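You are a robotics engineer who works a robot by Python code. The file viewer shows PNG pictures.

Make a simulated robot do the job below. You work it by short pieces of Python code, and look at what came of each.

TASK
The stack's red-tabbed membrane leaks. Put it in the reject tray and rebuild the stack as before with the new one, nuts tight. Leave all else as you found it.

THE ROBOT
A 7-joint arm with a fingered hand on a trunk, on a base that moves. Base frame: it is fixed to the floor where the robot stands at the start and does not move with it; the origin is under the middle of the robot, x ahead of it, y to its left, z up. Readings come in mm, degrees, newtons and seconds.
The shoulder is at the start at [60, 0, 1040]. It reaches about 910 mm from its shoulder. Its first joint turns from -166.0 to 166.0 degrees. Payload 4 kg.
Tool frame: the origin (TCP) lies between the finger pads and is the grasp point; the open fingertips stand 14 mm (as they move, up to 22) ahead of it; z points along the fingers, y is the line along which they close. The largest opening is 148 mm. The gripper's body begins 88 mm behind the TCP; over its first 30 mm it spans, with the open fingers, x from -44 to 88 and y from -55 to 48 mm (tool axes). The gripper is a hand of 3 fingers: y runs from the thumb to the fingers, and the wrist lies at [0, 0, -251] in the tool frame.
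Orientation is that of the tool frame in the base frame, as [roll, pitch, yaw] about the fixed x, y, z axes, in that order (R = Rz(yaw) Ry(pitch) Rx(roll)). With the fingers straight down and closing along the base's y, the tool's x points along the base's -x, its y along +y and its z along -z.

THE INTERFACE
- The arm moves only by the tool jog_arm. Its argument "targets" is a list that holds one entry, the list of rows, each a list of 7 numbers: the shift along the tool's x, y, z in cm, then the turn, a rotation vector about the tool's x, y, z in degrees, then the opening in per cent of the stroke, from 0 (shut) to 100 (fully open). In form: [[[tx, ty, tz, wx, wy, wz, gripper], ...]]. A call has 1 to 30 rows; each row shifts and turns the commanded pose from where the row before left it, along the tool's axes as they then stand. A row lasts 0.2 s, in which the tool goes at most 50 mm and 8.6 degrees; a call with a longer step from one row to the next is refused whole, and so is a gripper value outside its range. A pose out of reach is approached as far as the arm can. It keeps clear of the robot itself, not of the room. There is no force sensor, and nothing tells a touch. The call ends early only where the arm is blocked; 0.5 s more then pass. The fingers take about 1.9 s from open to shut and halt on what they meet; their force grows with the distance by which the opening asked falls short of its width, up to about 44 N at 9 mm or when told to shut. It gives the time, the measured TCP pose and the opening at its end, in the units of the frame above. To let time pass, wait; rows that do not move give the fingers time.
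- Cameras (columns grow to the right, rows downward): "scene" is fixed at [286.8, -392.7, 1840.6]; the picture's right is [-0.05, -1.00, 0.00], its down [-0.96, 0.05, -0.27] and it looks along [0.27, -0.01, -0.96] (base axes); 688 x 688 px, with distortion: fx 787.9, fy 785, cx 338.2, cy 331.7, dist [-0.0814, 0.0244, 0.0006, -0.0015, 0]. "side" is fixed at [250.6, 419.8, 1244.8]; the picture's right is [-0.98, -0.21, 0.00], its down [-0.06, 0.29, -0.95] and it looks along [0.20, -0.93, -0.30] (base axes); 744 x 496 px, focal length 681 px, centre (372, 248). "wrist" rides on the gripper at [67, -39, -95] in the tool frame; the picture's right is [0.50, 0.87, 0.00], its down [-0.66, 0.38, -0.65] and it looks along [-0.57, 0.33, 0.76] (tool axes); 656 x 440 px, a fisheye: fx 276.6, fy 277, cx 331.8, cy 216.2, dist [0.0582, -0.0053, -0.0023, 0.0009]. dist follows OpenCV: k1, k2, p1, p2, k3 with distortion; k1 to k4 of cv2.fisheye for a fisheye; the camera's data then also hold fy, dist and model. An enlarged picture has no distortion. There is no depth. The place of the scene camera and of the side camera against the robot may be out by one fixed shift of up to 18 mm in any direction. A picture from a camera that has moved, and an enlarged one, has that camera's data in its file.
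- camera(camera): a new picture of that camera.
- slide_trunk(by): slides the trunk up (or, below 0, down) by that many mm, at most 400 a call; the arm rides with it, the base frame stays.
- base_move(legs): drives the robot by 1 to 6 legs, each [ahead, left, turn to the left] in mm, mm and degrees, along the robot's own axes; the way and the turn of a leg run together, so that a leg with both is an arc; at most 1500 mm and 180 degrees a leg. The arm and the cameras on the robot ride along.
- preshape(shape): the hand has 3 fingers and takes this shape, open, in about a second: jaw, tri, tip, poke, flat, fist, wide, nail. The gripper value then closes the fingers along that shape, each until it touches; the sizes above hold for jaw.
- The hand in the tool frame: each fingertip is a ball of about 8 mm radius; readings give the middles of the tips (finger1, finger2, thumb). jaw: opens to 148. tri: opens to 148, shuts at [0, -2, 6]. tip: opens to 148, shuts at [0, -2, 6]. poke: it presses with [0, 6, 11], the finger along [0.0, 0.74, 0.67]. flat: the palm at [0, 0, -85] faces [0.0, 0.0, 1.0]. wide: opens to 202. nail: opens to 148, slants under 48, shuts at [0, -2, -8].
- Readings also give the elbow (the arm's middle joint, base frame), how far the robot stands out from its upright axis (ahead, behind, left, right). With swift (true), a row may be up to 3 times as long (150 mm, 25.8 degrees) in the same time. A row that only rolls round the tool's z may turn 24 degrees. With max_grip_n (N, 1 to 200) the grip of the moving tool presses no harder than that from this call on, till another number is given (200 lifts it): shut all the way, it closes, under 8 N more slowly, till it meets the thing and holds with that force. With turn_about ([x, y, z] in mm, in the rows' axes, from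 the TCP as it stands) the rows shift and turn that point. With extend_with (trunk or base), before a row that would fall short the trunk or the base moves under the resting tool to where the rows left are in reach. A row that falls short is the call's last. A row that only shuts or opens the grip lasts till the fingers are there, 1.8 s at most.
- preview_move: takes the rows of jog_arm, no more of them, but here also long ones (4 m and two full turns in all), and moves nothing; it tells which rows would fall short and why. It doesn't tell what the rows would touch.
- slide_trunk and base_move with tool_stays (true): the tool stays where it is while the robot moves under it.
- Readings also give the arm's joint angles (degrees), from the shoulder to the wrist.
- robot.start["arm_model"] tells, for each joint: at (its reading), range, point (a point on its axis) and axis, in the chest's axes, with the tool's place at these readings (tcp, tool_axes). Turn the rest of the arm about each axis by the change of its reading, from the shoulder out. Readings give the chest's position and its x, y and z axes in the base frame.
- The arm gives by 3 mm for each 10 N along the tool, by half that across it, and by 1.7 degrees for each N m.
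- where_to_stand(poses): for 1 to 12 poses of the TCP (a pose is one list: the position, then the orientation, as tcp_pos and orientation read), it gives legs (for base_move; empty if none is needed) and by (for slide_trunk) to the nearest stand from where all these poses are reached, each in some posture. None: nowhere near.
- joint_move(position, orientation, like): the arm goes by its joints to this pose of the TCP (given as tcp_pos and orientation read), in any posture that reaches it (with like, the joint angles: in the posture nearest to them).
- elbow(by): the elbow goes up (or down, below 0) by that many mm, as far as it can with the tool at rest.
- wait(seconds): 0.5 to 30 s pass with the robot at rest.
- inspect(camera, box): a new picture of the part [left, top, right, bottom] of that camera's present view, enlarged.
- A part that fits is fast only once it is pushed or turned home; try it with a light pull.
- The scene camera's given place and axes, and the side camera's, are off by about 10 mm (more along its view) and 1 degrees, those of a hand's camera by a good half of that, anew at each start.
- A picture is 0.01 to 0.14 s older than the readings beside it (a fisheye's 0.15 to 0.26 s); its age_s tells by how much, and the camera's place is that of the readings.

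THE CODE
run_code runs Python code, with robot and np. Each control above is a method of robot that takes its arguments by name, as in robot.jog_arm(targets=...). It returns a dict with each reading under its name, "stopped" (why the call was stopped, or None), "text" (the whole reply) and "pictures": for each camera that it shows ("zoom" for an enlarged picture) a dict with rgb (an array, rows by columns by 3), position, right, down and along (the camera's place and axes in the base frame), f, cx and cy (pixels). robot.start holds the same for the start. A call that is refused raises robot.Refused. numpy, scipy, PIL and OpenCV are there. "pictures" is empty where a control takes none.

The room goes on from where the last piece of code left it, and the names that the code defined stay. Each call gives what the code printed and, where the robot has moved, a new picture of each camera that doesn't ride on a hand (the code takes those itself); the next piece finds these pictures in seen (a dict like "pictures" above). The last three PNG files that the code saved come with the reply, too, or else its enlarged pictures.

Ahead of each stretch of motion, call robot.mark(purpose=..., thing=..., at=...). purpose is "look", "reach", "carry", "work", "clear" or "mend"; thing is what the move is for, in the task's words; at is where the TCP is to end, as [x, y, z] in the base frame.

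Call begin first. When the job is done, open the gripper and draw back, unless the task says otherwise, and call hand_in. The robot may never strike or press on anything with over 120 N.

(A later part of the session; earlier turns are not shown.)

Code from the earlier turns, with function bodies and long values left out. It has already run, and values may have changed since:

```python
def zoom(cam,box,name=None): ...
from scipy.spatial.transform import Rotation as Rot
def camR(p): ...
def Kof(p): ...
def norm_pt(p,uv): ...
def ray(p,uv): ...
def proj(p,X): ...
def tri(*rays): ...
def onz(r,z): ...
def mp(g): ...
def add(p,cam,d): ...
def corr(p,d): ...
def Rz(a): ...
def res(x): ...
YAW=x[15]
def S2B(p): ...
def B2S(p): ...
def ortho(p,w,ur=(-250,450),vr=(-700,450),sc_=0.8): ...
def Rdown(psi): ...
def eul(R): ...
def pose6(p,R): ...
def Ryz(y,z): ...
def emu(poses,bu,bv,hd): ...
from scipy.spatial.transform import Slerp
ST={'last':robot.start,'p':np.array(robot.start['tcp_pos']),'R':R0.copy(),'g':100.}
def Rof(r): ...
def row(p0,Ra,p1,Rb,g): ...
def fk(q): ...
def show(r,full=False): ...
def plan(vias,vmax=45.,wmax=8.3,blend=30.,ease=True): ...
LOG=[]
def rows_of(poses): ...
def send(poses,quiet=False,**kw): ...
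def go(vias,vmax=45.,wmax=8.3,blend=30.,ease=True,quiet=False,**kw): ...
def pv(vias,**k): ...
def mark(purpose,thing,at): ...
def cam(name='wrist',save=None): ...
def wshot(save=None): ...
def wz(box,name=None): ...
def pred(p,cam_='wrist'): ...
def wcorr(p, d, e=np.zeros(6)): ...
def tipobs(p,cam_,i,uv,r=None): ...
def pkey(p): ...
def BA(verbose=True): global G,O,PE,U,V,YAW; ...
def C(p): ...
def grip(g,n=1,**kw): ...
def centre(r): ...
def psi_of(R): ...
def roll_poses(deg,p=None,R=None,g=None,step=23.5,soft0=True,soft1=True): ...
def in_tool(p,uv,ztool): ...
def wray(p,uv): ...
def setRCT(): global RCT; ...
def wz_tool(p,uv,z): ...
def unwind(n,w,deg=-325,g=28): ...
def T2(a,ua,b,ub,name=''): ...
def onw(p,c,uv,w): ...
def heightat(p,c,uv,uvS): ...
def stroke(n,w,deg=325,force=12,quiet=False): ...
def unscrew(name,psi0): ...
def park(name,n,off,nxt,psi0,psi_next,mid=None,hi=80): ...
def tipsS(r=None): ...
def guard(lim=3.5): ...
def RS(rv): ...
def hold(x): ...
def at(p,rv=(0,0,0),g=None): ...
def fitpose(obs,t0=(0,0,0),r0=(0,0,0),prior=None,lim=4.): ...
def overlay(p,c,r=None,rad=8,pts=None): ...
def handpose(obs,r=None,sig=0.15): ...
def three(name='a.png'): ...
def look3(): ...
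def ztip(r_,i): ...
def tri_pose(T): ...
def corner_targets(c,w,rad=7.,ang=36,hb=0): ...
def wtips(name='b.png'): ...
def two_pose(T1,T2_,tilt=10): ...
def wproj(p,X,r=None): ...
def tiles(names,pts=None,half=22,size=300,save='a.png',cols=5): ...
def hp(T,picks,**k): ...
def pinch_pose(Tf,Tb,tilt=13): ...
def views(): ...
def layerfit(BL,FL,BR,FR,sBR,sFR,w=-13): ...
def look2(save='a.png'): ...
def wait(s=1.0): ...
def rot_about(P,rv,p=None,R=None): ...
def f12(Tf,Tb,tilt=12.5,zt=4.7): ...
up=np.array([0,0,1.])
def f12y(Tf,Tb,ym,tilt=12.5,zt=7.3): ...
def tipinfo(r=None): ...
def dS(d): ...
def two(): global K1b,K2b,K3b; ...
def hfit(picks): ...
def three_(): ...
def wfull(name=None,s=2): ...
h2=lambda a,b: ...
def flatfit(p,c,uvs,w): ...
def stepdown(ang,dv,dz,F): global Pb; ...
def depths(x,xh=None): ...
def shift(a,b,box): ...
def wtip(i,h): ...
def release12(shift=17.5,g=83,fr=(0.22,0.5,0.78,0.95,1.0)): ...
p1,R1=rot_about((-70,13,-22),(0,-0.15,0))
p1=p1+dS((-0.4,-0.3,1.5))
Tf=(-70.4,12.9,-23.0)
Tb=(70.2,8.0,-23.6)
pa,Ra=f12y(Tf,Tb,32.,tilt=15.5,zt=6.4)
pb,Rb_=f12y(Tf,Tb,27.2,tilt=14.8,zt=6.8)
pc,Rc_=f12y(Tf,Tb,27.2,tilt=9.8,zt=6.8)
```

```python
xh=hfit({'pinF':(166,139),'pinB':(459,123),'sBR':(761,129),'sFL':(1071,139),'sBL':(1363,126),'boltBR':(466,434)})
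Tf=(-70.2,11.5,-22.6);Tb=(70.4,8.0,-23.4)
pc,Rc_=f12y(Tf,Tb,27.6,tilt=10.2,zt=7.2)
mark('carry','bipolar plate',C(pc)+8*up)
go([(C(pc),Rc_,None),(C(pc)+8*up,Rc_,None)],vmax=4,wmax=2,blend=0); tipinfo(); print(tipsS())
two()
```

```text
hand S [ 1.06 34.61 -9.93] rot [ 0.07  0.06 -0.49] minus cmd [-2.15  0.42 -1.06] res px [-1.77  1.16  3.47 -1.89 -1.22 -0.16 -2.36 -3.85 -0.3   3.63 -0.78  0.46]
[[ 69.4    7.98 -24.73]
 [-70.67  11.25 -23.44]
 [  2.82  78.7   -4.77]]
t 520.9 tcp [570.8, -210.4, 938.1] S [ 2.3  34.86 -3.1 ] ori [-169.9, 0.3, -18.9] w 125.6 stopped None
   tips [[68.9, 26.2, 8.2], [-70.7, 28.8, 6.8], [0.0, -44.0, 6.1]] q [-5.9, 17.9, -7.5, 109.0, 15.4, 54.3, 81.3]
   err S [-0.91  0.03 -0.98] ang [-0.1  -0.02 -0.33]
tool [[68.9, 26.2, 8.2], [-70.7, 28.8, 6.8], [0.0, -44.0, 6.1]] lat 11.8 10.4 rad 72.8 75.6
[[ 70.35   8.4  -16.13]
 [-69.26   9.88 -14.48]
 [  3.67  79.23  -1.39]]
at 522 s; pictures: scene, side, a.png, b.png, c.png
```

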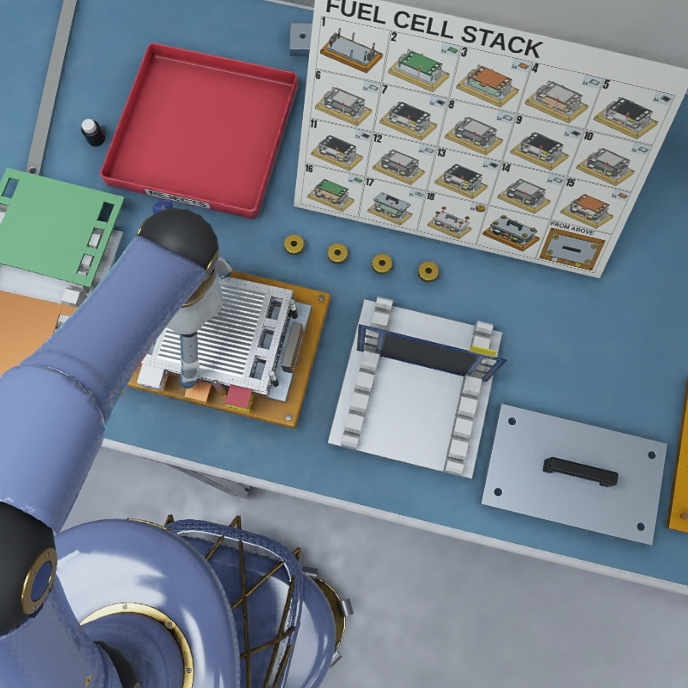

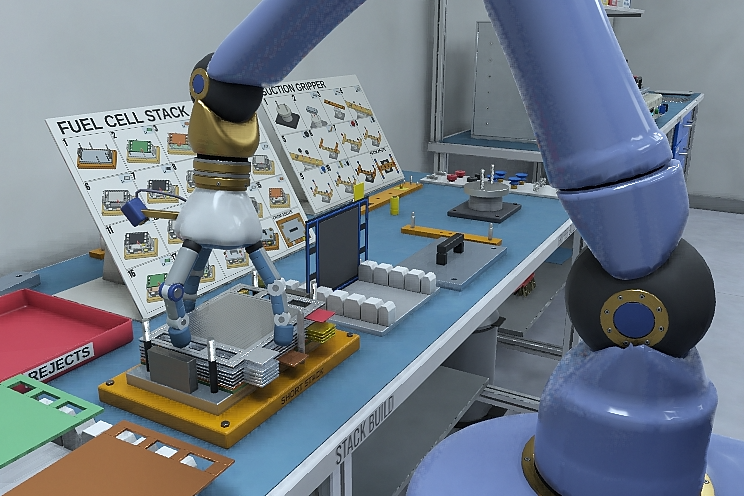

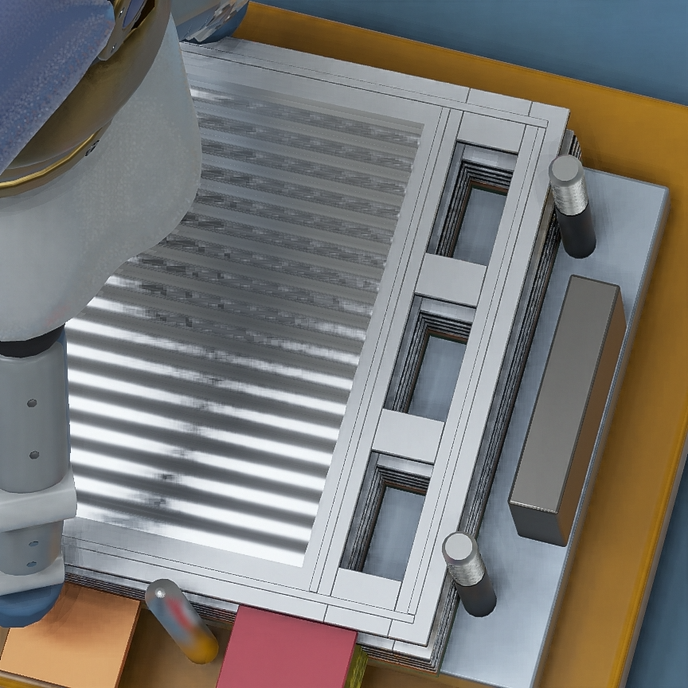

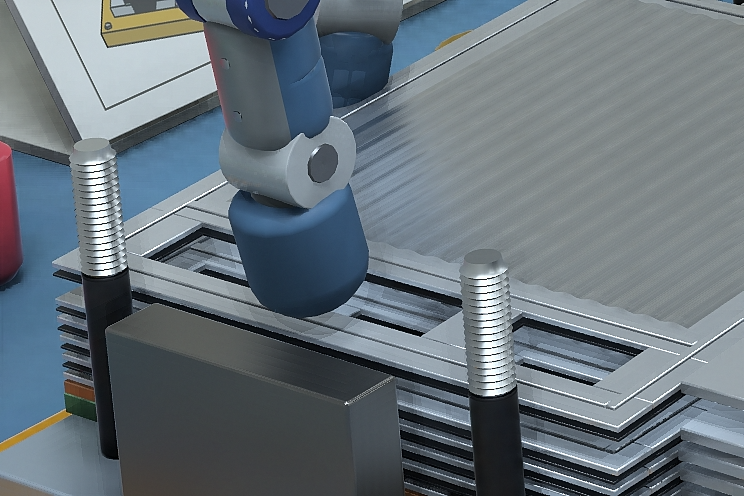

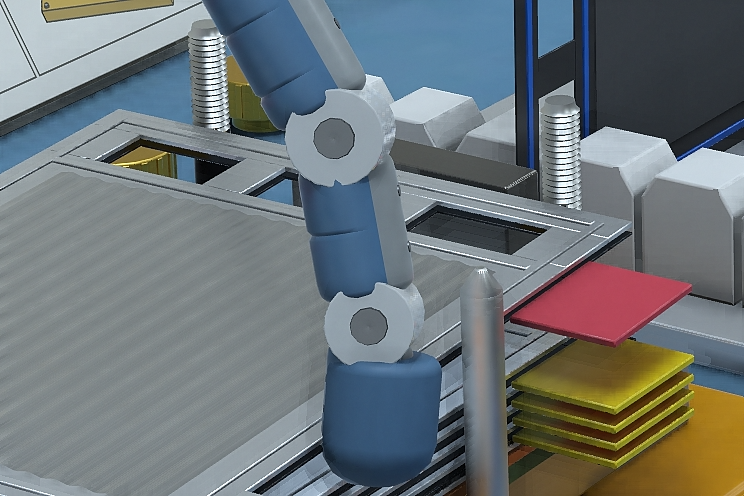

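```python
mark('mend','bipolar plate',C(pb))
go([(C(pb)+0.6*up,Rb_,None)],vmax=4,wmax=2,quiet=True)
BIAS=np.array([-2.4,0.3,-1.0])
pB,RB=f12y((-72.8,12.2,-19.0),(72.4,5.0,-19.6),41.9,tilt=15.5,zt=3.0)
print(C(pB)-p1)
p0=ST['p'].copy(); sl=Slerp([0,1],Rot.from_matrix([ST['R'],RB]))
send([(p0+(C(pB)-p0)*f,sl(f).as_matrix(),81) for f in (0.22,0.5,0.78,0.95,1,1,1)]); print(tipsS())
T=tiles(['pinF','pinB','sBR','sFL','sBL','boltFL','boltBR'],save='d.png')
three_()
```

```text
[-0.1  -0.05  1.16]
t 525.1 tcp [574.6, -198.0, 935.9] S [ 2.28 47.83 -5.3 ] ori [-164.9, 0.5, -19.7] w 163.2 stopped None
   tips [[77.8, 44.8, 1.7], [-77.1, 44.4, 0.9], [0.0, -90.4, 0.8]] q [-3.6, 18.5, -6.2, 109.5, 21.1, 54.3, 77.6]
   err S [-1.94  0.01 -1.09] ang [-0.39  0.28  0.28]
[[ 77.97   1.59 -19.29]
 [-76.76   8.68 -17.07]
 [  6.38 135.22  17.47]]
pinF [148. 147.]
pinB [445. 159.]
sBR [731. 138.]
sFL [1055.  149.]
sBL [1354.  156.]
boltFL [156. 452.]
boltBR [437. 448.]
at 525 s; pictures: scene, side, c.png, a.png, b.png
```

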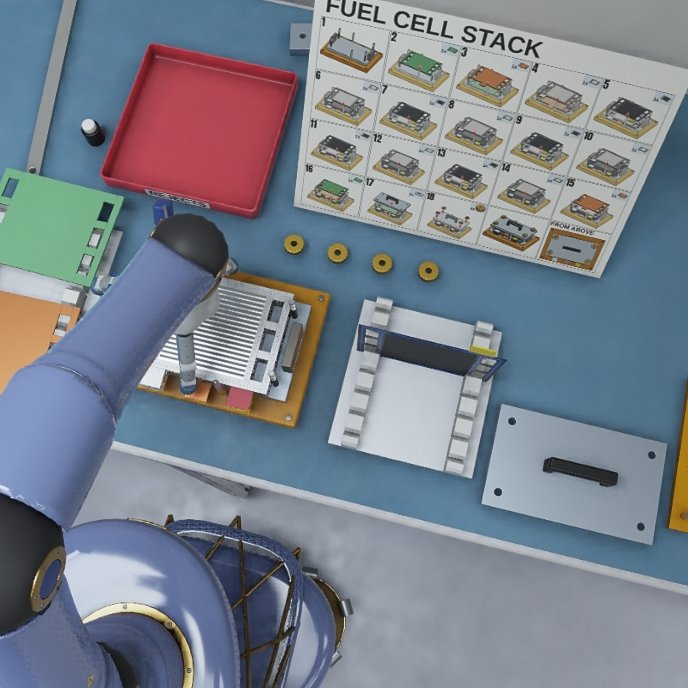

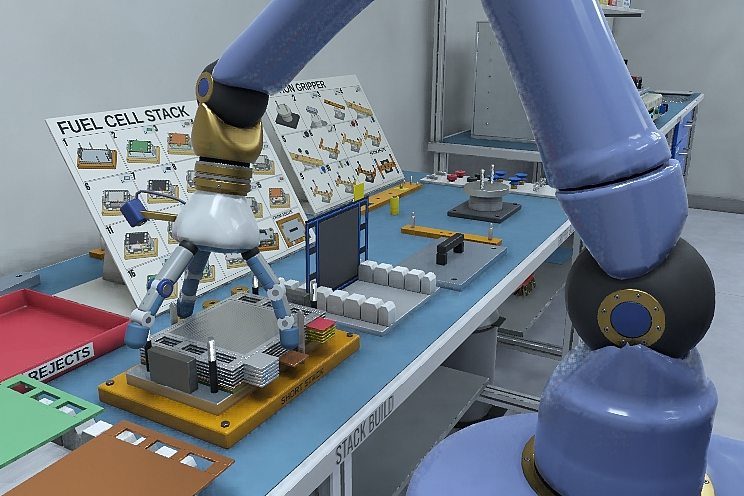

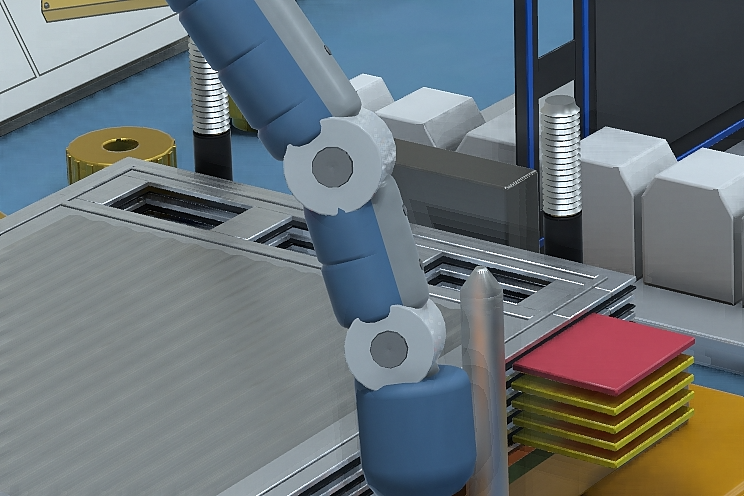

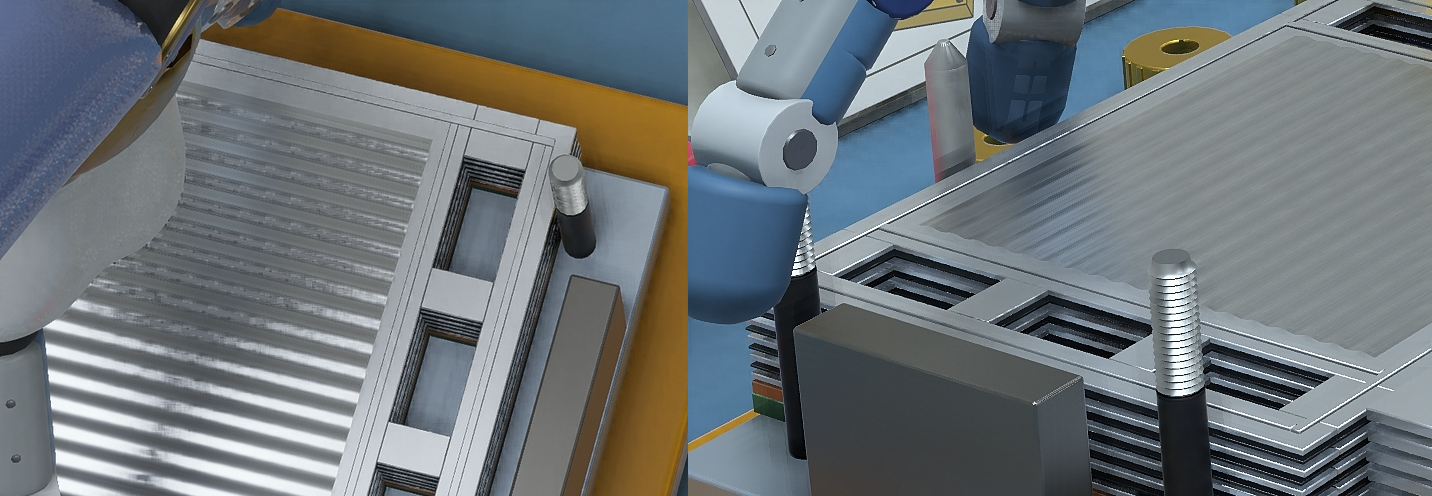

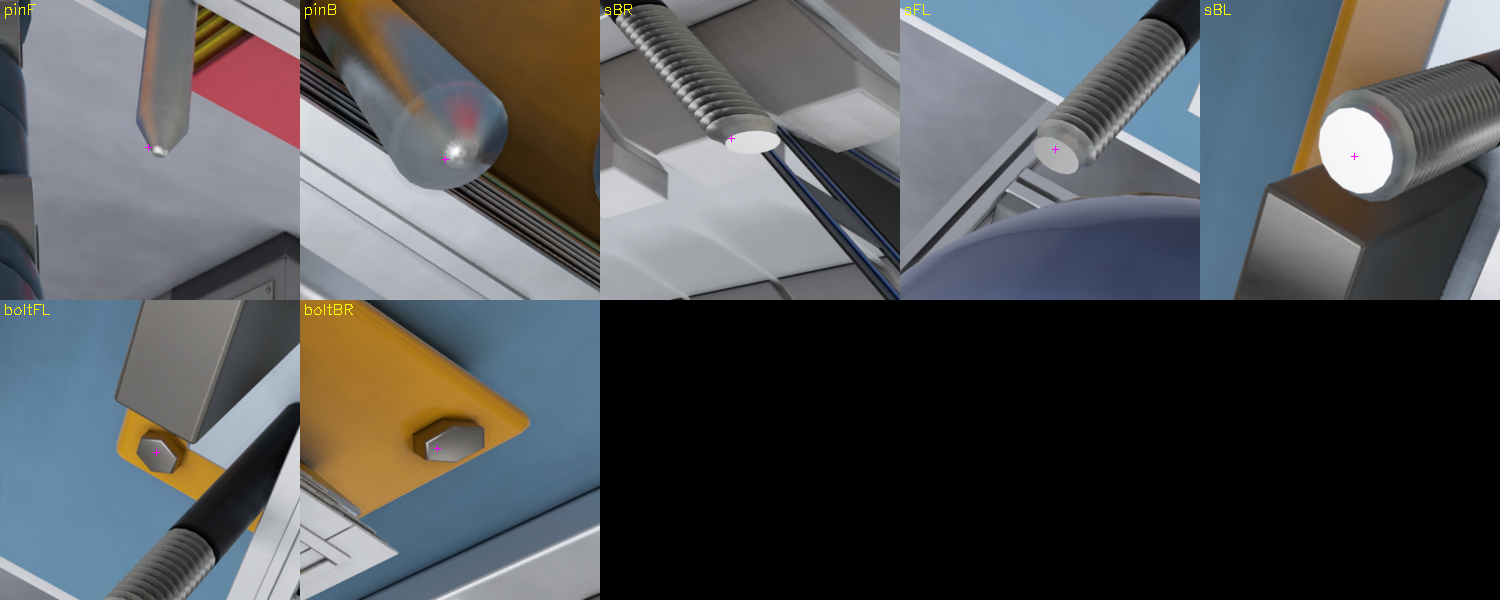

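```python
import inspect
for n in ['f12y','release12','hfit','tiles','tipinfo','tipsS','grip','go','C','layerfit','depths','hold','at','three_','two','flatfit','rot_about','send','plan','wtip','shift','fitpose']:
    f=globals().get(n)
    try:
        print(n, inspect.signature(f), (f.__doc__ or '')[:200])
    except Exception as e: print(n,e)
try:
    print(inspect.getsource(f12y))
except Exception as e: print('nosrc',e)
print(ST['p'],ST['g'],BIAS)
print(tipsS(ST['last']))
print({k:v for k,v in ST['last'].items() if k not in ('pictures','text')})
```

```text
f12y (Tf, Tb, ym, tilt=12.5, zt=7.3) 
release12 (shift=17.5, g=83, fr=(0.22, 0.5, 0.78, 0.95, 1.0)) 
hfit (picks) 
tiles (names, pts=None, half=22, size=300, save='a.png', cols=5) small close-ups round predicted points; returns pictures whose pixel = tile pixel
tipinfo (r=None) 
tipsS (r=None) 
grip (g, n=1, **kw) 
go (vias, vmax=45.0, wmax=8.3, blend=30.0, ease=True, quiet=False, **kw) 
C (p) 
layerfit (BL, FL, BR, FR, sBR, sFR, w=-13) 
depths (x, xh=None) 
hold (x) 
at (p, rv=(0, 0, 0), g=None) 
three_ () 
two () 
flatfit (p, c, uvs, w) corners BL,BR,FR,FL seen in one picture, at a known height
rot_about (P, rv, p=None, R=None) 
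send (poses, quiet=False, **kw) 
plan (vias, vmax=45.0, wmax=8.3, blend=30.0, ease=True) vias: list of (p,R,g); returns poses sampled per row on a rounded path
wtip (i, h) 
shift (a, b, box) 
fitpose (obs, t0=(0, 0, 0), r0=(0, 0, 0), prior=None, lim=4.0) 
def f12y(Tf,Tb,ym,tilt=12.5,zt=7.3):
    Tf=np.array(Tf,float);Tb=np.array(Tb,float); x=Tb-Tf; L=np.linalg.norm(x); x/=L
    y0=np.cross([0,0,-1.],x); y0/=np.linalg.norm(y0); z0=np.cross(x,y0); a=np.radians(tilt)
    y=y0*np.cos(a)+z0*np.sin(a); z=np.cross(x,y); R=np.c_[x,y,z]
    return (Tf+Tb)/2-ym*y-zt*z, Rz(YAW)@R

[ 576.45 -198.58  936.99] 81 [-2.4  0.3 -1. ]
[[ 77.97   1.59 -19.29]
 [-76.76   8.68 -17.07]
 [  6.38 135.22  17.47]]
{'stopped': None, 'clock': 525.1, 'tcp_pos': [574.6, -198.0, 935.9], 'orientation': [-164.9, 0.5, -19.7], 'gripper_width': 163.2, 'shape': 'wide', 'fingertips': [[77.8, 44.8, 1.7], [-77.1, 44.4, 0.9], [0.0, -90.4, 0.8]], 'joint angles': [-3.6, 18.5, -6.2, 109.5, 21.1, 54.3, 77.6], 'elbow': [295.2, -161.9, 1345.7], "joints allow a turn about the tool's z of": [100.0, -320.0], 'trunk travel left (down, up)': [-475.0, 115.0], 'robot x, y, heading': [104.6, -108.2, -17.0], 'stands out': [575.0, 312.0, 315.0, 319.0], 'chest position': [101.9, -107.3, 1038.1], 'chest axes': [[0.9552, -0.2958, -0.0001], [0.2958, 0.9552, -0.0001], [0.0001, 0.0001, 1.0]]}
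at 525 s; pictures: none, as the robot has not moved
```

```python
three_()
```

```text
at 525 s; pictures: c.png, a.png, b.png
```

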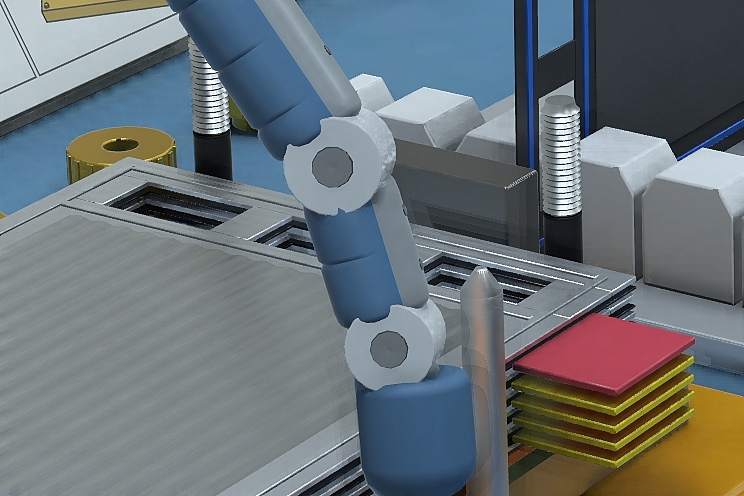

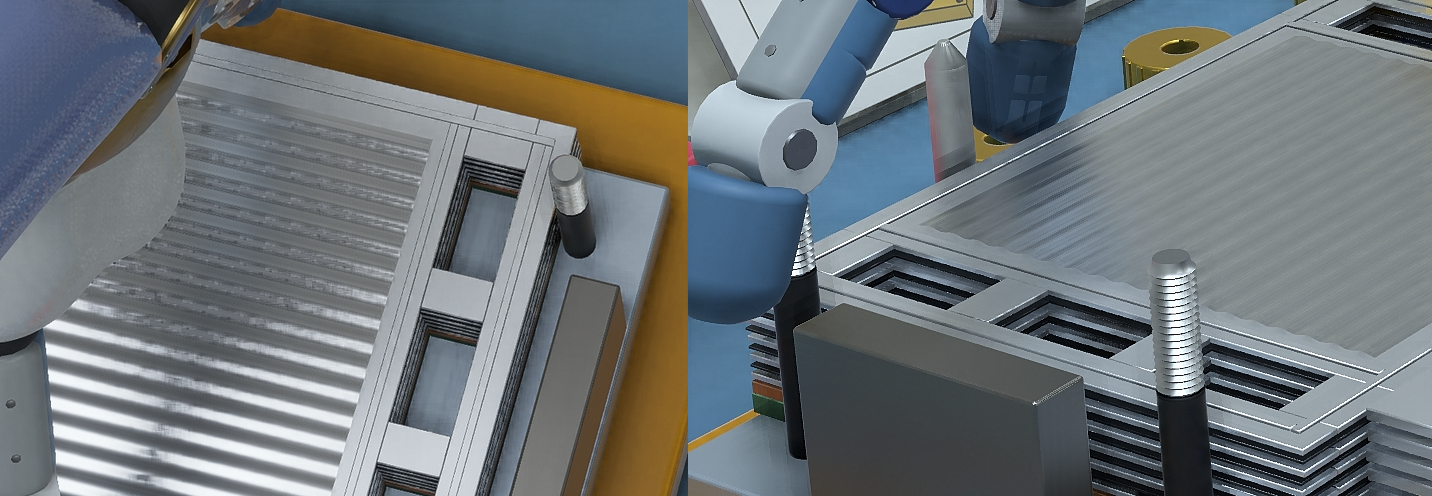

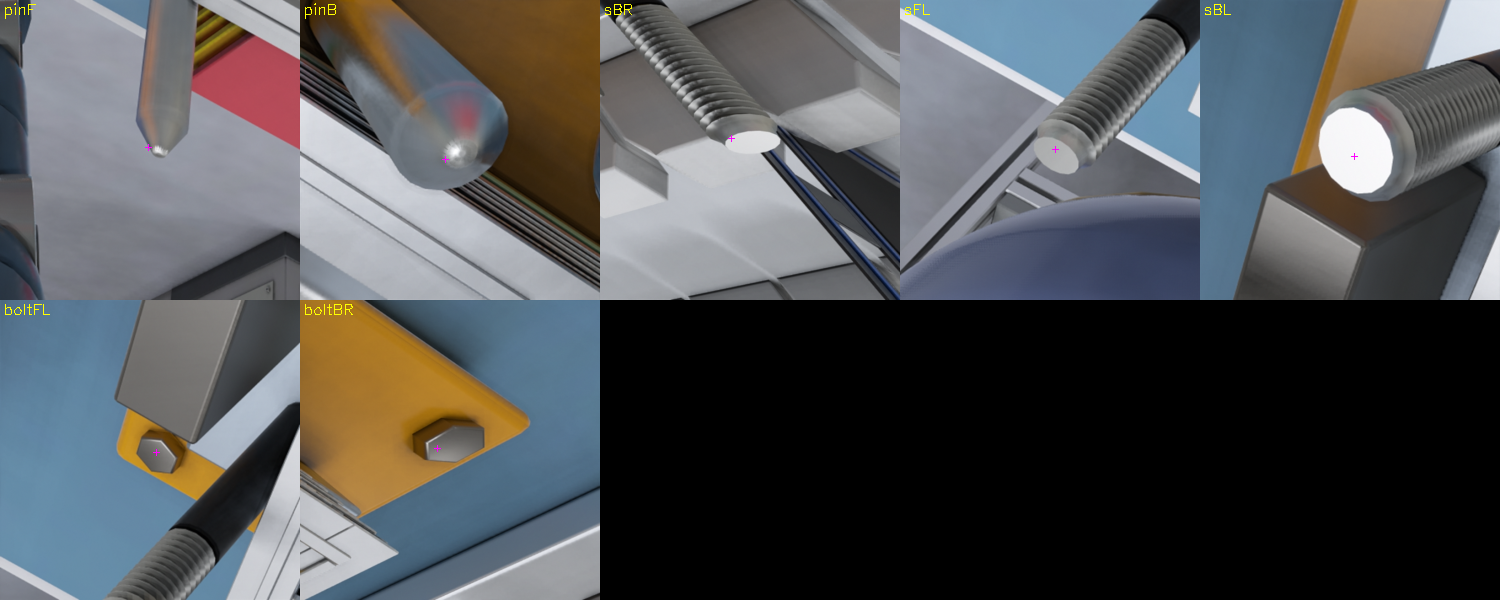

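```python
xh=hfit(dict(pinF=(159,152), pinB=(455,152), sBR=(752,142), sFL=(1057,155), sBL=(1356,151), boltFL=(156,455), boltBR=(455,442)))
print(tipsS())
```

```text
hand S [ 1.42 48.27 -6.2 ] rot [ 0.03 -0.   -0.36] minus cmd [-2.8   0.45 -1.99] res px [-1.97  0.76  3.48 -0.86 -1.59 -1.21  0.15 -1.53 -2.32  0.85  2.29  0.82 -1.24  2.09]
[[ 76.81   1.57 -20.22]
 [-77.86   9.64 -17.99]
 [  6.07 135.63  16.62]]
[[ 77.97   1.59 -19.29]
 [-76.76   8.68 -17.07]
 [  6.38 135.22  17.47]]
at 525 s; pictures: none, as the robot has not moved
```

```python
for p,R,g,r in LOG[-22:]:
    t=tipsS(r)
    print(round(r['clock'],1),'cmd',B2S(p).round(1),'g',round(g,1),'w',r['gripper_width'],'ori',r['orientation'],'B',t[0].round(1),'F',t[1].round(1),'T',t[2].round(1),'tool',np.array(r['fingertips'])[:2].tolist())
```

```text
459.5 cmd [ 6.1 44.   3. ] g 20.0 w 85.2 ori [-166.5, -3.5, -26.7] B [64.  12.5 -5.2] F [-62.4  31.  -11.5] T [ 8.8 71.4  7.2] tool [[63.4, 22.7, 6.1], [-64.5, 25.0, 3.9]]
462.0 cmd [ 7.7 53.   4. ] g 68 w 140.5 ori [-166.7, -3.5, -26.8] B [66.9  8.1 -6.6] F [-67.3  26.9 -15.4] T [ 18.6 130.6  16.1] tool [[67.0, 38.1, 6.4], [-68.8, 42.1, 6.0]]
463.5 cmd [ 8.7 54.   5. ] g 83 w 166.4 ori [-166.6, -3.7, -26.6] B [79.6 -3.1 -2.7] F [-75.5  23.4 -12.1] T [ 21.4 142.7  25.4] tool [[79.2, 46.5, 0.5], [-78.5, 45.7, -0.1]]
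465.3 cmd [10.4 52.6 -6.9] g 83.0 w 166.5 ori [-164.9, 1.7, -28.1] B [ 78.   -6.  -22.2] F [-76.6  24.5 -16.8] T [ 26.5 139.6  17.4] tool [[79.2, 46.5, 0.5], [-78.5, 45.7, -0.1]]
470.7 cmd [10.4 52.6 -6.9] g 20 w 136.7 ori [-165.1, 1.7, -28.0] B [ 73.2   2.5 -23.7] F [-68.6  28.7 -19.8] T [ 20.3 104.7   0.2] tool [[71.9, 38.0, 5.5], [-72.3, 39.0, 5.6]]
475.1 cmd [ 8.  42.6 -7.6] g 20.0 w 129.5 ori [-165.5, 1.4, -27.4] B [ 72.6   4.4 -23. ] F [-68.3  27.5 -21.8] T [16.2 91.6 -2.3] tool [[71.7, 29.9, 5.8], [-71.1, 32.8, 7.5]]
476.6 cmd [ 7.1 37.8 -9.7] g 20.0 w 103.1 ori [-168.3, 1.6, -26.9] B [ 72.4   5.2 -23.4] F [-66.5  27.6 -19.6] T [13.3 77.5 -7.1] tool [[70.7, 24.6, 7.2], [-70.1, 26.1, 7.0]]
480.8 cmd [ 6.7 38.3 -0.7] g 20.0 w 103.1 ori [-167.9, 1.6, -27.0] B [ 71.2   5.4 -18.2] F [-67.8  28.  -14.4] T [12.4 77.2 -1. ] tool [[70.7, 24.6, 7.2], [-70.1, 26.1, 7.0]]
481.8 cmd [ 6.8 38.1  6.3] g 20.0 w 103.2 ori [-168.4, 1.7, -26.4] B [ 72.4   5.  -10.5] F [-66.7  25.7  -7.1] T [13.  76.3  6.2] tool [[70.7, 24.6, 7.2], [-70.0, 26.7, 7.6]]
485.2 cmd [ 6.5 38.3 12.6] g 20.0 w 103.2 ori [-170.2, 1.8, -26.1] B [71.5  6.3 -2.5] F [-67.7  26.2   1.2] T [11.7 77.7 12.4] tool [[70.7, 24.6, 7.2], [-70.0, 26.7, 7.6]]
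486.9 cmd [ 5.5 38.  34.1] g 20.0 w 103.2 ori [-170.8, 1.6, -25.6] B [71.1  5.9 19.9] F [-68.4  24.6  23.1] T [10.6 76.9 33.9] tool [[70.7, 24.6, 7.2], [-70.0, 26.7, 7.6]]
490.6 cmd [-72.4 298.5 -29.6] g 20.0 w 103.2 ori [-170.9, 1.9, -25.1] B [ -5.9 266.6 -45.3] F [-145.3  286.1  -42.1] T [-66.9 337.1 -31. ] tool [[70.7, 24.6, 7.2], [-70.0, 24.8, 8.6]]
491.4 cmd [-72.4 298.5 -33.1] g 20.0 w 103.1 ori [-171.0, 1.8, -25.0] B [ -6.6 264.9 -48.1] F [-146.3  284.8  -45.5] T [-68.1 336.  -34.4] tool [[71.1, 25.1, 6.7], [-70.0, 24.8, 8.6]]
493.3 cmd [-69.9 315.8 -33.1] g 83 w 168.1 ori [-171.0, 1.8, -25.1] B [  3.6 260.7 -45.7] F [-155.3  280.6  -40.2] T [-56.5 406.8 -21.8] tool [[80.2, 45.7, 0.3], [-80.0, 47.9, -0.5]]
496.0 cmd [ 4.1 47.5 -6.7] g 83.0 w 168.8 ori [-164.2, 0.5, -20.0] B [ 80.5   1.1 -21.6] F [-78.1   8.8 -19.5] T [  7.  137.7  16.4] tool [[80.2, 45.7, 0.3], [-78.6, 45.7, -0.5]]
501.6 cmd [ 4.7 48.2 -7.1] g 20 w 137.3 ori [-164.1, 0.0, -20.1] B [ 73.    9.9 -25.8] F [-69.3  13.6 -24.6] T [  7.3 105.3  -0.7] tool [[70.4, 36.9, 6.7], [-71.9, 40.1, 4.6]]
510.9 cmd [ 4.3 47.9 -5.4] g 20 w 137.7 ori [-164.0, 0.0, -20.1] B [ 72.4   7.7 -22.4] F [-70.   13.1 -22.6] T [  6.4 105.5   3.3] tool [[70.8, 38.3, 6.2], [-71.7, 40.2, 5.8]]
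515.3 cmd [ 3.4 38.8 -7.7] g 20.0 w 131.4 ori [-164.7, 0.0, -19.0] B [ 71.9   7.6 -23.4] F [-69.3  10.9 -22.6] T [ 5.5 91.9 -1.9] tool [[70.0, 32.4, 7.2], [-71.3, 33.5, 6.1]]
516.3 cmd [ 3.2 34.2 -8.9] g 20.0 w 126.1 ori [-165.5, 0.2, -18.9] B [ 72.    8.5 -25. ] F [-68.1  10.6 -23.9] T [ 4.8 78.7 -5.2] tool [[69.4, 26.8, 8.0], [-70.7, 28.8, 6.8]]
520.9 cmd [ 3.2 34.8 -2.1] g 20.0 w 125.6 ori [-169.9, 0.3, -18.9] B [ 70.4   8.4 -16.1] F [-69.3   9.9 -14.5] T [ 3.7 79.2 -1.4] tool [[68.9, 26.2, 8.2], [-70.7, 28.8, 6.8]]
523.4 cmd [ 3.2 34.2 -8.3] g 20.0 w 125.7 ori [-165.3, 0.4, -19.2] B [ 70.9   8.1 -23.3] F [-68.6  11.1 -22. ] T [ 4.7 78.8 -3.3] tool [[68.8, 26.9, 7.6], [-70.7, 28.8, 6.8]]
525.1 cmd [ 4.2 47.8 -4.2] g 81 w 163.2 ori [-164.9, 0.5, -19.7] B [ 78.    1.6 -19.3] F [-76.8   8.7 -17.1] T [  6.4 135.2  17.5] tool [[77.8, 44.8, 1.7], [-77.1, 44.4, 0.9]]
at 525 s; pictures: none, as the robot has not moved
```

```python
r=grip(20,max_grip_n=10); print(tipsS()); tipinfo()
T=tiles(['pinF','pinB','sBR','sFL','sBL','boltFL','boltBR'],save='d.png'); three_()
```

```text
t 530.2 tcp [575.4, -199.4, 934.8] S [ 3.45 46.73 -6.4 ] ori [-165.2, 0.4, -19.7] w 134.1 stopped None
   tips [[68.5, 36.8, 6.0], [-72.2, 39.2, 4.8], [0.5, -58.3, 7.6]] q [-3.6, 18.5, -6.2, 109.4, 20.9, 54.4, 77.6]
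   err S [-0.76 -1.1  -2.19] ang [-0.69  0.2   0.29]
[[ 70.26   9.66 -22.08]
 [-70.41  13.32 -20.55]
 [  6.61 104.95   1.14]]
tool [[68.5, 36.8, 6.0], [-72.2, 39.2, 4.8], [0.5, -58.3, 7.6]] lat 2.4 2.2 rad 77.7 82.1
pinF [150. 147.]
pinB [446. 157.]
sBR [735. 139.]
sFL [1059.  148.]
sBL [1358.  158.]
boltFL [157. 453.]
boltBR [437. 449.]
at 533 s; pictures: scene, side, c.png, a.png, b.png
```

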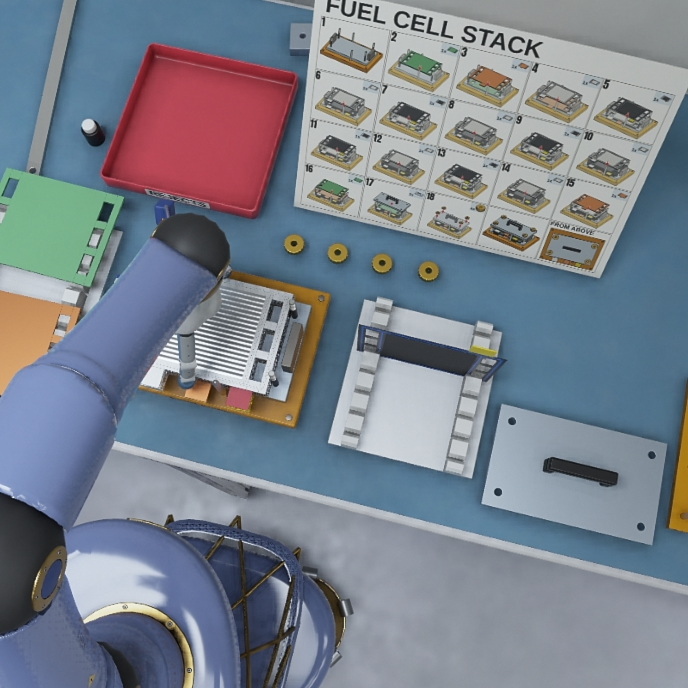

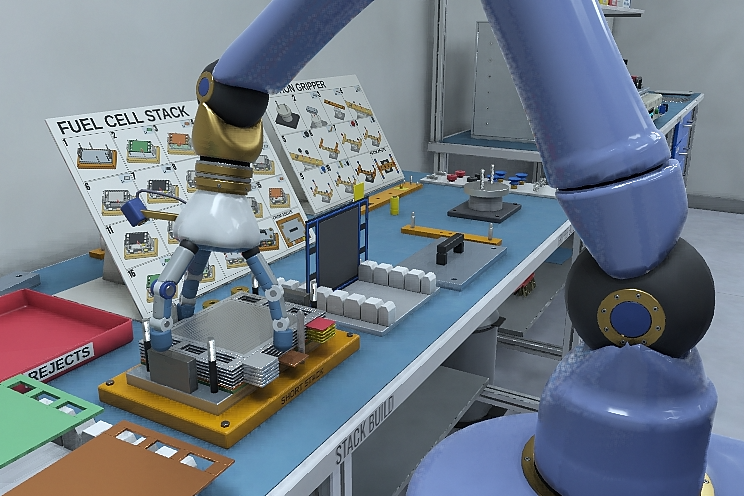

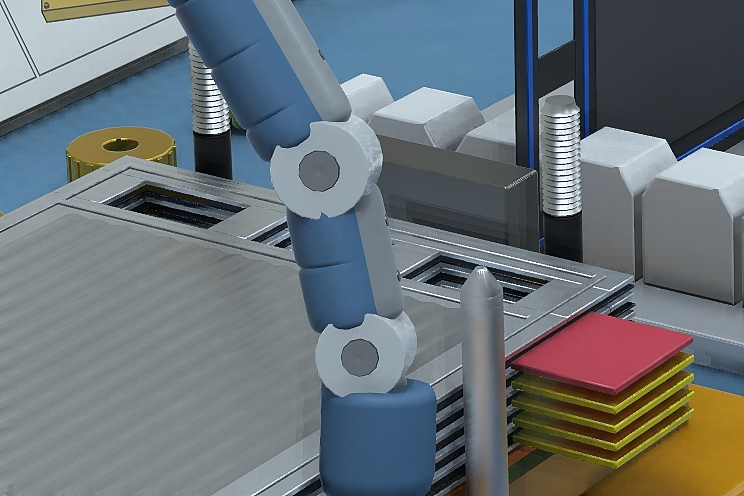

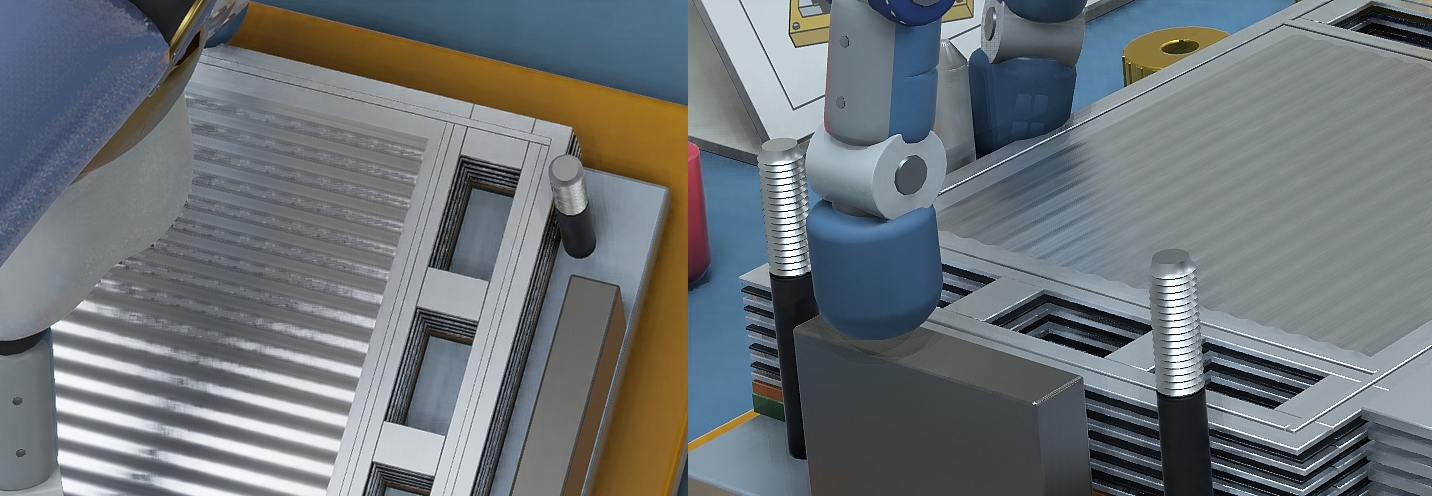

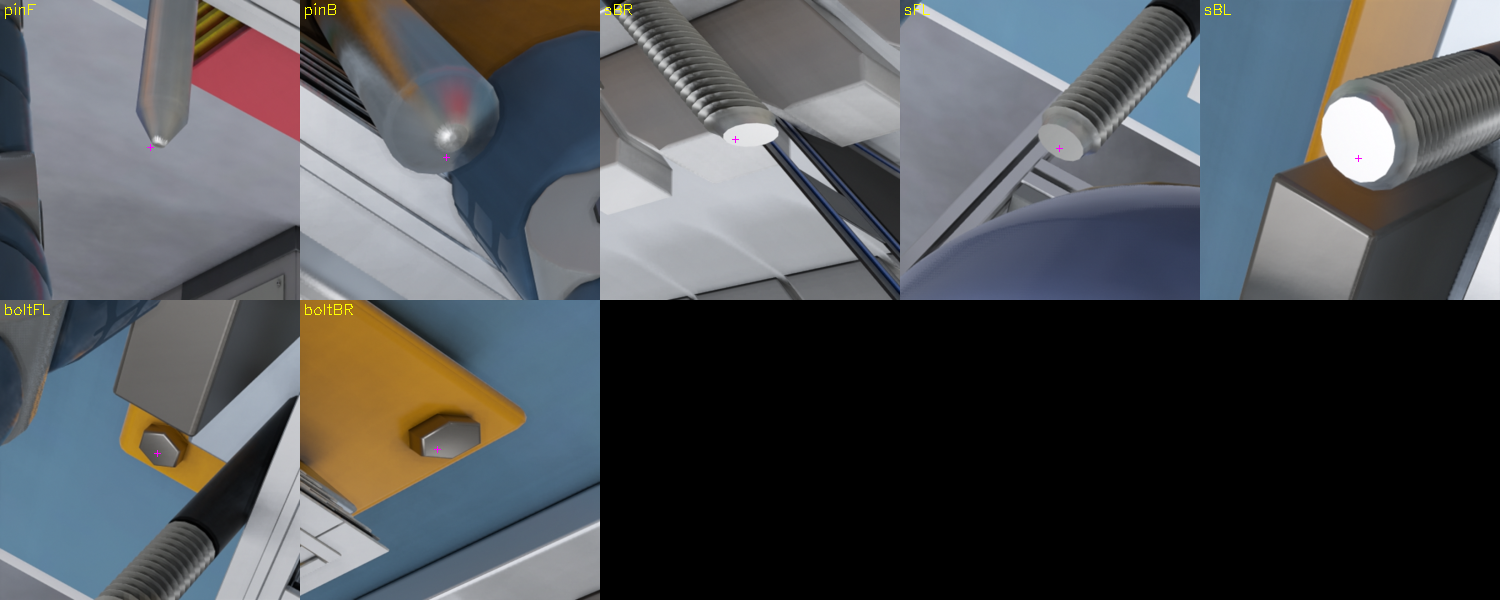

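```python
xh=hfit(dict(pinF=(159,142), pinB=(448,137), sBR=(750,134), sFL=(1061,142), sBL=(1358,139), boltFL=(161,448), boltBR=(451,440)))
```

```text
hand S [ 2.21 46.41 -6.12] rot [ 0.16  0.06 -0.31] minus cmd [-2.01 -1.42 -1.91] res px [-2.19  0.63  3.25 -1.3  -1.55 -0.41  0.66 -1.59 -1.37  1.62 -0.37  1.11 -0.85  0.45]
[[ 68.79   9.02 -21.97]
 [-71.85  13.44 -20.29]
 [  5.68 104.59   1.58]]
at 533 s; pictures: none, as the robot has not moved
```

```python
for p,R,g,r in LOG[-8:]:
    Rs=Rz(YAW).T@R; ps=B2S(p)+BIAS
    t=np.array(r['fingertips'])
    print(round(r['clock'],1),'cmd+bias',ps.round(1),'x',Rs[:,0].round(3),'tilt',np.degrees(np.arcsin(-Rs[2,1])).round(1),'cmdtips',(ps+Rs@t[0]).round(1),(ps+Rs@t[1]).round(1),'read',tipsS(r)[:2].round(1).tolist())
```

```text
501.6 cmd+bias [ 2.3 48.5 -8.1] x [ 1.   -0.05  0.  ] tilt 16.0 cmdtips [ 71.   11.4 -24.6] [-71.3  14.8 -23.6] read [[73.0, 9.9, -25.8], [-69.3, 13.6, -24.6]]
510.9 cmd+bias [ 1.9 48.2 -6.4] x [ 1.   -0.05  0.  ] tilt 16.0 cmdtips [ 70.9   9.6 -22.6] [-71.5  14.8 -23.3] read [[72.4, 7.7, -22.4], [-70.0, 13.1, -22.6]]
515.3 cmd+bias [ 1.  39.1 -8.7] x [ 1.   -0.04 -0.  ] tilt 15.5 cmdtips [ 69.8   7.3 -24.6] [-71.4  10.9 -23.2] read [[71.9, 7.6, -23.4], [-69.3, 10.9, -22.6]]
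516.3 cmd+bias [ 0.8 34.5 -9.9] x [ 1.   -0.04 -0.  ] tilt 14.8 cmdtips [ 69.3   8.2 -24.8] [-70.8  10.9 -23.5] read [[72.0, 8.5, -25.0], [-68.1, 10.6, -23.9]]
520.9 cmd+bias [ 0.8 35.1 -3.1] x [ 1.   -0.03 -0.01] tilt 10.2 cmdtips [ 69.    9.1 -16.2] [-70.6   9.8 -14.5] read [[70.4, 8.4, -16.1], [-69.3, 9.9, -14.5]]
523.4 cmd+bias [ 0.8 34.5 -9.3] x [ 1.   -0.04 -0.  ] tilt 14.8 cmdtips [ 68.7   8.  -23.8] [-70.8  10.9 -22.9] read [[70.9, 8.1, -23.3], [-68.6, 11.1, -22.0]]
525.1 cmd+bias [ 1.8 48.1 -5.2] x [ 1.   -0.05 -0.  ] tilt 15.5 cmdtips [ 77.4   1.6 -19.1] [-77.3   9.5 -17.6] read [[78.0, 1.6, -19.3], [-76.8, 8.7, -17.1]]
530.2 cmd+bias [ 1.8 48.1 -5.2] x [ 1.   -0.05 -0.  ] tilt 15.5 cmdtips [ 68.5  10.9 -21.1] [-72.2  15.3 -20. ] read [[70.3, 9.7, -22.1], [-70.4, 13.3, -20.6]]
at 533 s; pictures: none, as the robot has not moved
```

```python
p1,R1=f12y((-70.8,12.8,-22.2),(69.6,8.8,-22.2),32.8,tilt=15.3,zt=6.6)
r=go([(C(p1),R1,20)],vmax=5,max_grip_n=15); print(tipsS()); tipinfo()
```

```text
t 536.3 tcp [572.2, -205.0, 932.5] S [ 2.05 40.43 -8.7 ] ori [-165.2, -0.1, -18.7] w 130.5 stopped None
   tips [[68.8, 30.7, 7.3], [-71.2, 33.5, 5.2], [0.4, -50.8, 8.1]] q [-2.8, 18.4, -6.3, 109.9, 20.9, 54.1, 75.6]
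   err S [-0.61  0.05 -2.52] ang [-0.5  -0.09  0.07]
[[ 70.09  10.75 -23.48]
 [-69.95  11.32 -22.41]
 [  3.83  91.59  -3.56]]
tool [[68.8, 30.7, 7.3], [-71.2, 33.5, 5.2], [0.4, -50.8, 8.1]] lat 7.8 6.6 rad 74.9 78.4
at 536 s; pictures: scene, side
```

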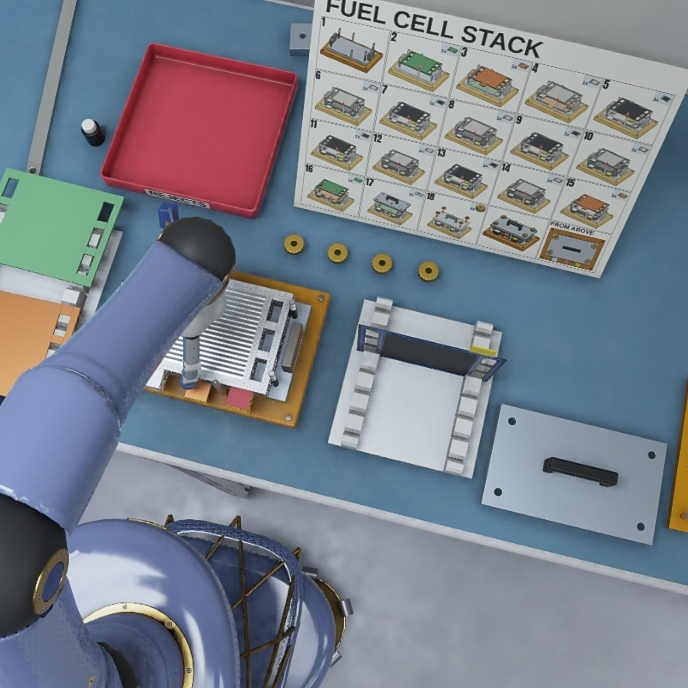

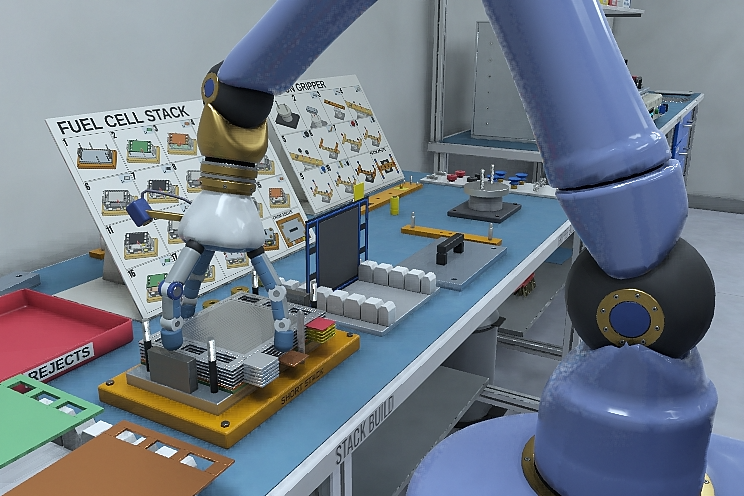

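```python
p2,R2=f12y((-70.6,11.6,-21.9),(69.4,9.4,-21.7),27.8,tilt=14.8,zt=7.3)
r=go([(C(p2),R2,20)],vmax=5,max_grip_n=20); print(tipsS()); tipinfo()
T=tiles(['pinF','pinB','sBR','sFL','sBL','boltFL','boltBR'],save='d.png'); three_()
```

```text
t 539.2 tcp [571.2, -209.2, 933.9] S [ 2.33 36.12 -7.3 ] ori [-165.2, -0.1, -18.2] w 126.2 stopped None
   tips [[69.2, 26.8, 7.3], [-71.3, 29.7, 6.1], [0.2, -44.8, 8.0]] q [-2.4, 18.4, -6.5, 109.9, 20.8, 54.3, 74.7]
   err S [ 0.16  0.91 -0.66] ang [-0.   -0.02 -0.16]
[[ 71.1   10.8  -21.09]
 [-69.44  10.29 -20.91]
 [  3.36  81.47  -3.59]]
tool [[69.2, 26.8, 7.3], [-71.3, 29.7, 6.1], [0.2, -44.8, 8.0]] lat 11.4 9.9 rad 73.3 76.6
pinF [149. 149.]
pinB [446. 160.]
sBR [735. 140.]
sFL [1060.  147.]
sBL [1358.  158.]
boltFL [156. 453.]
boltBR [441. 451.]
at 542 s; pictures: scene, side, c.png, a.png, b.png
```

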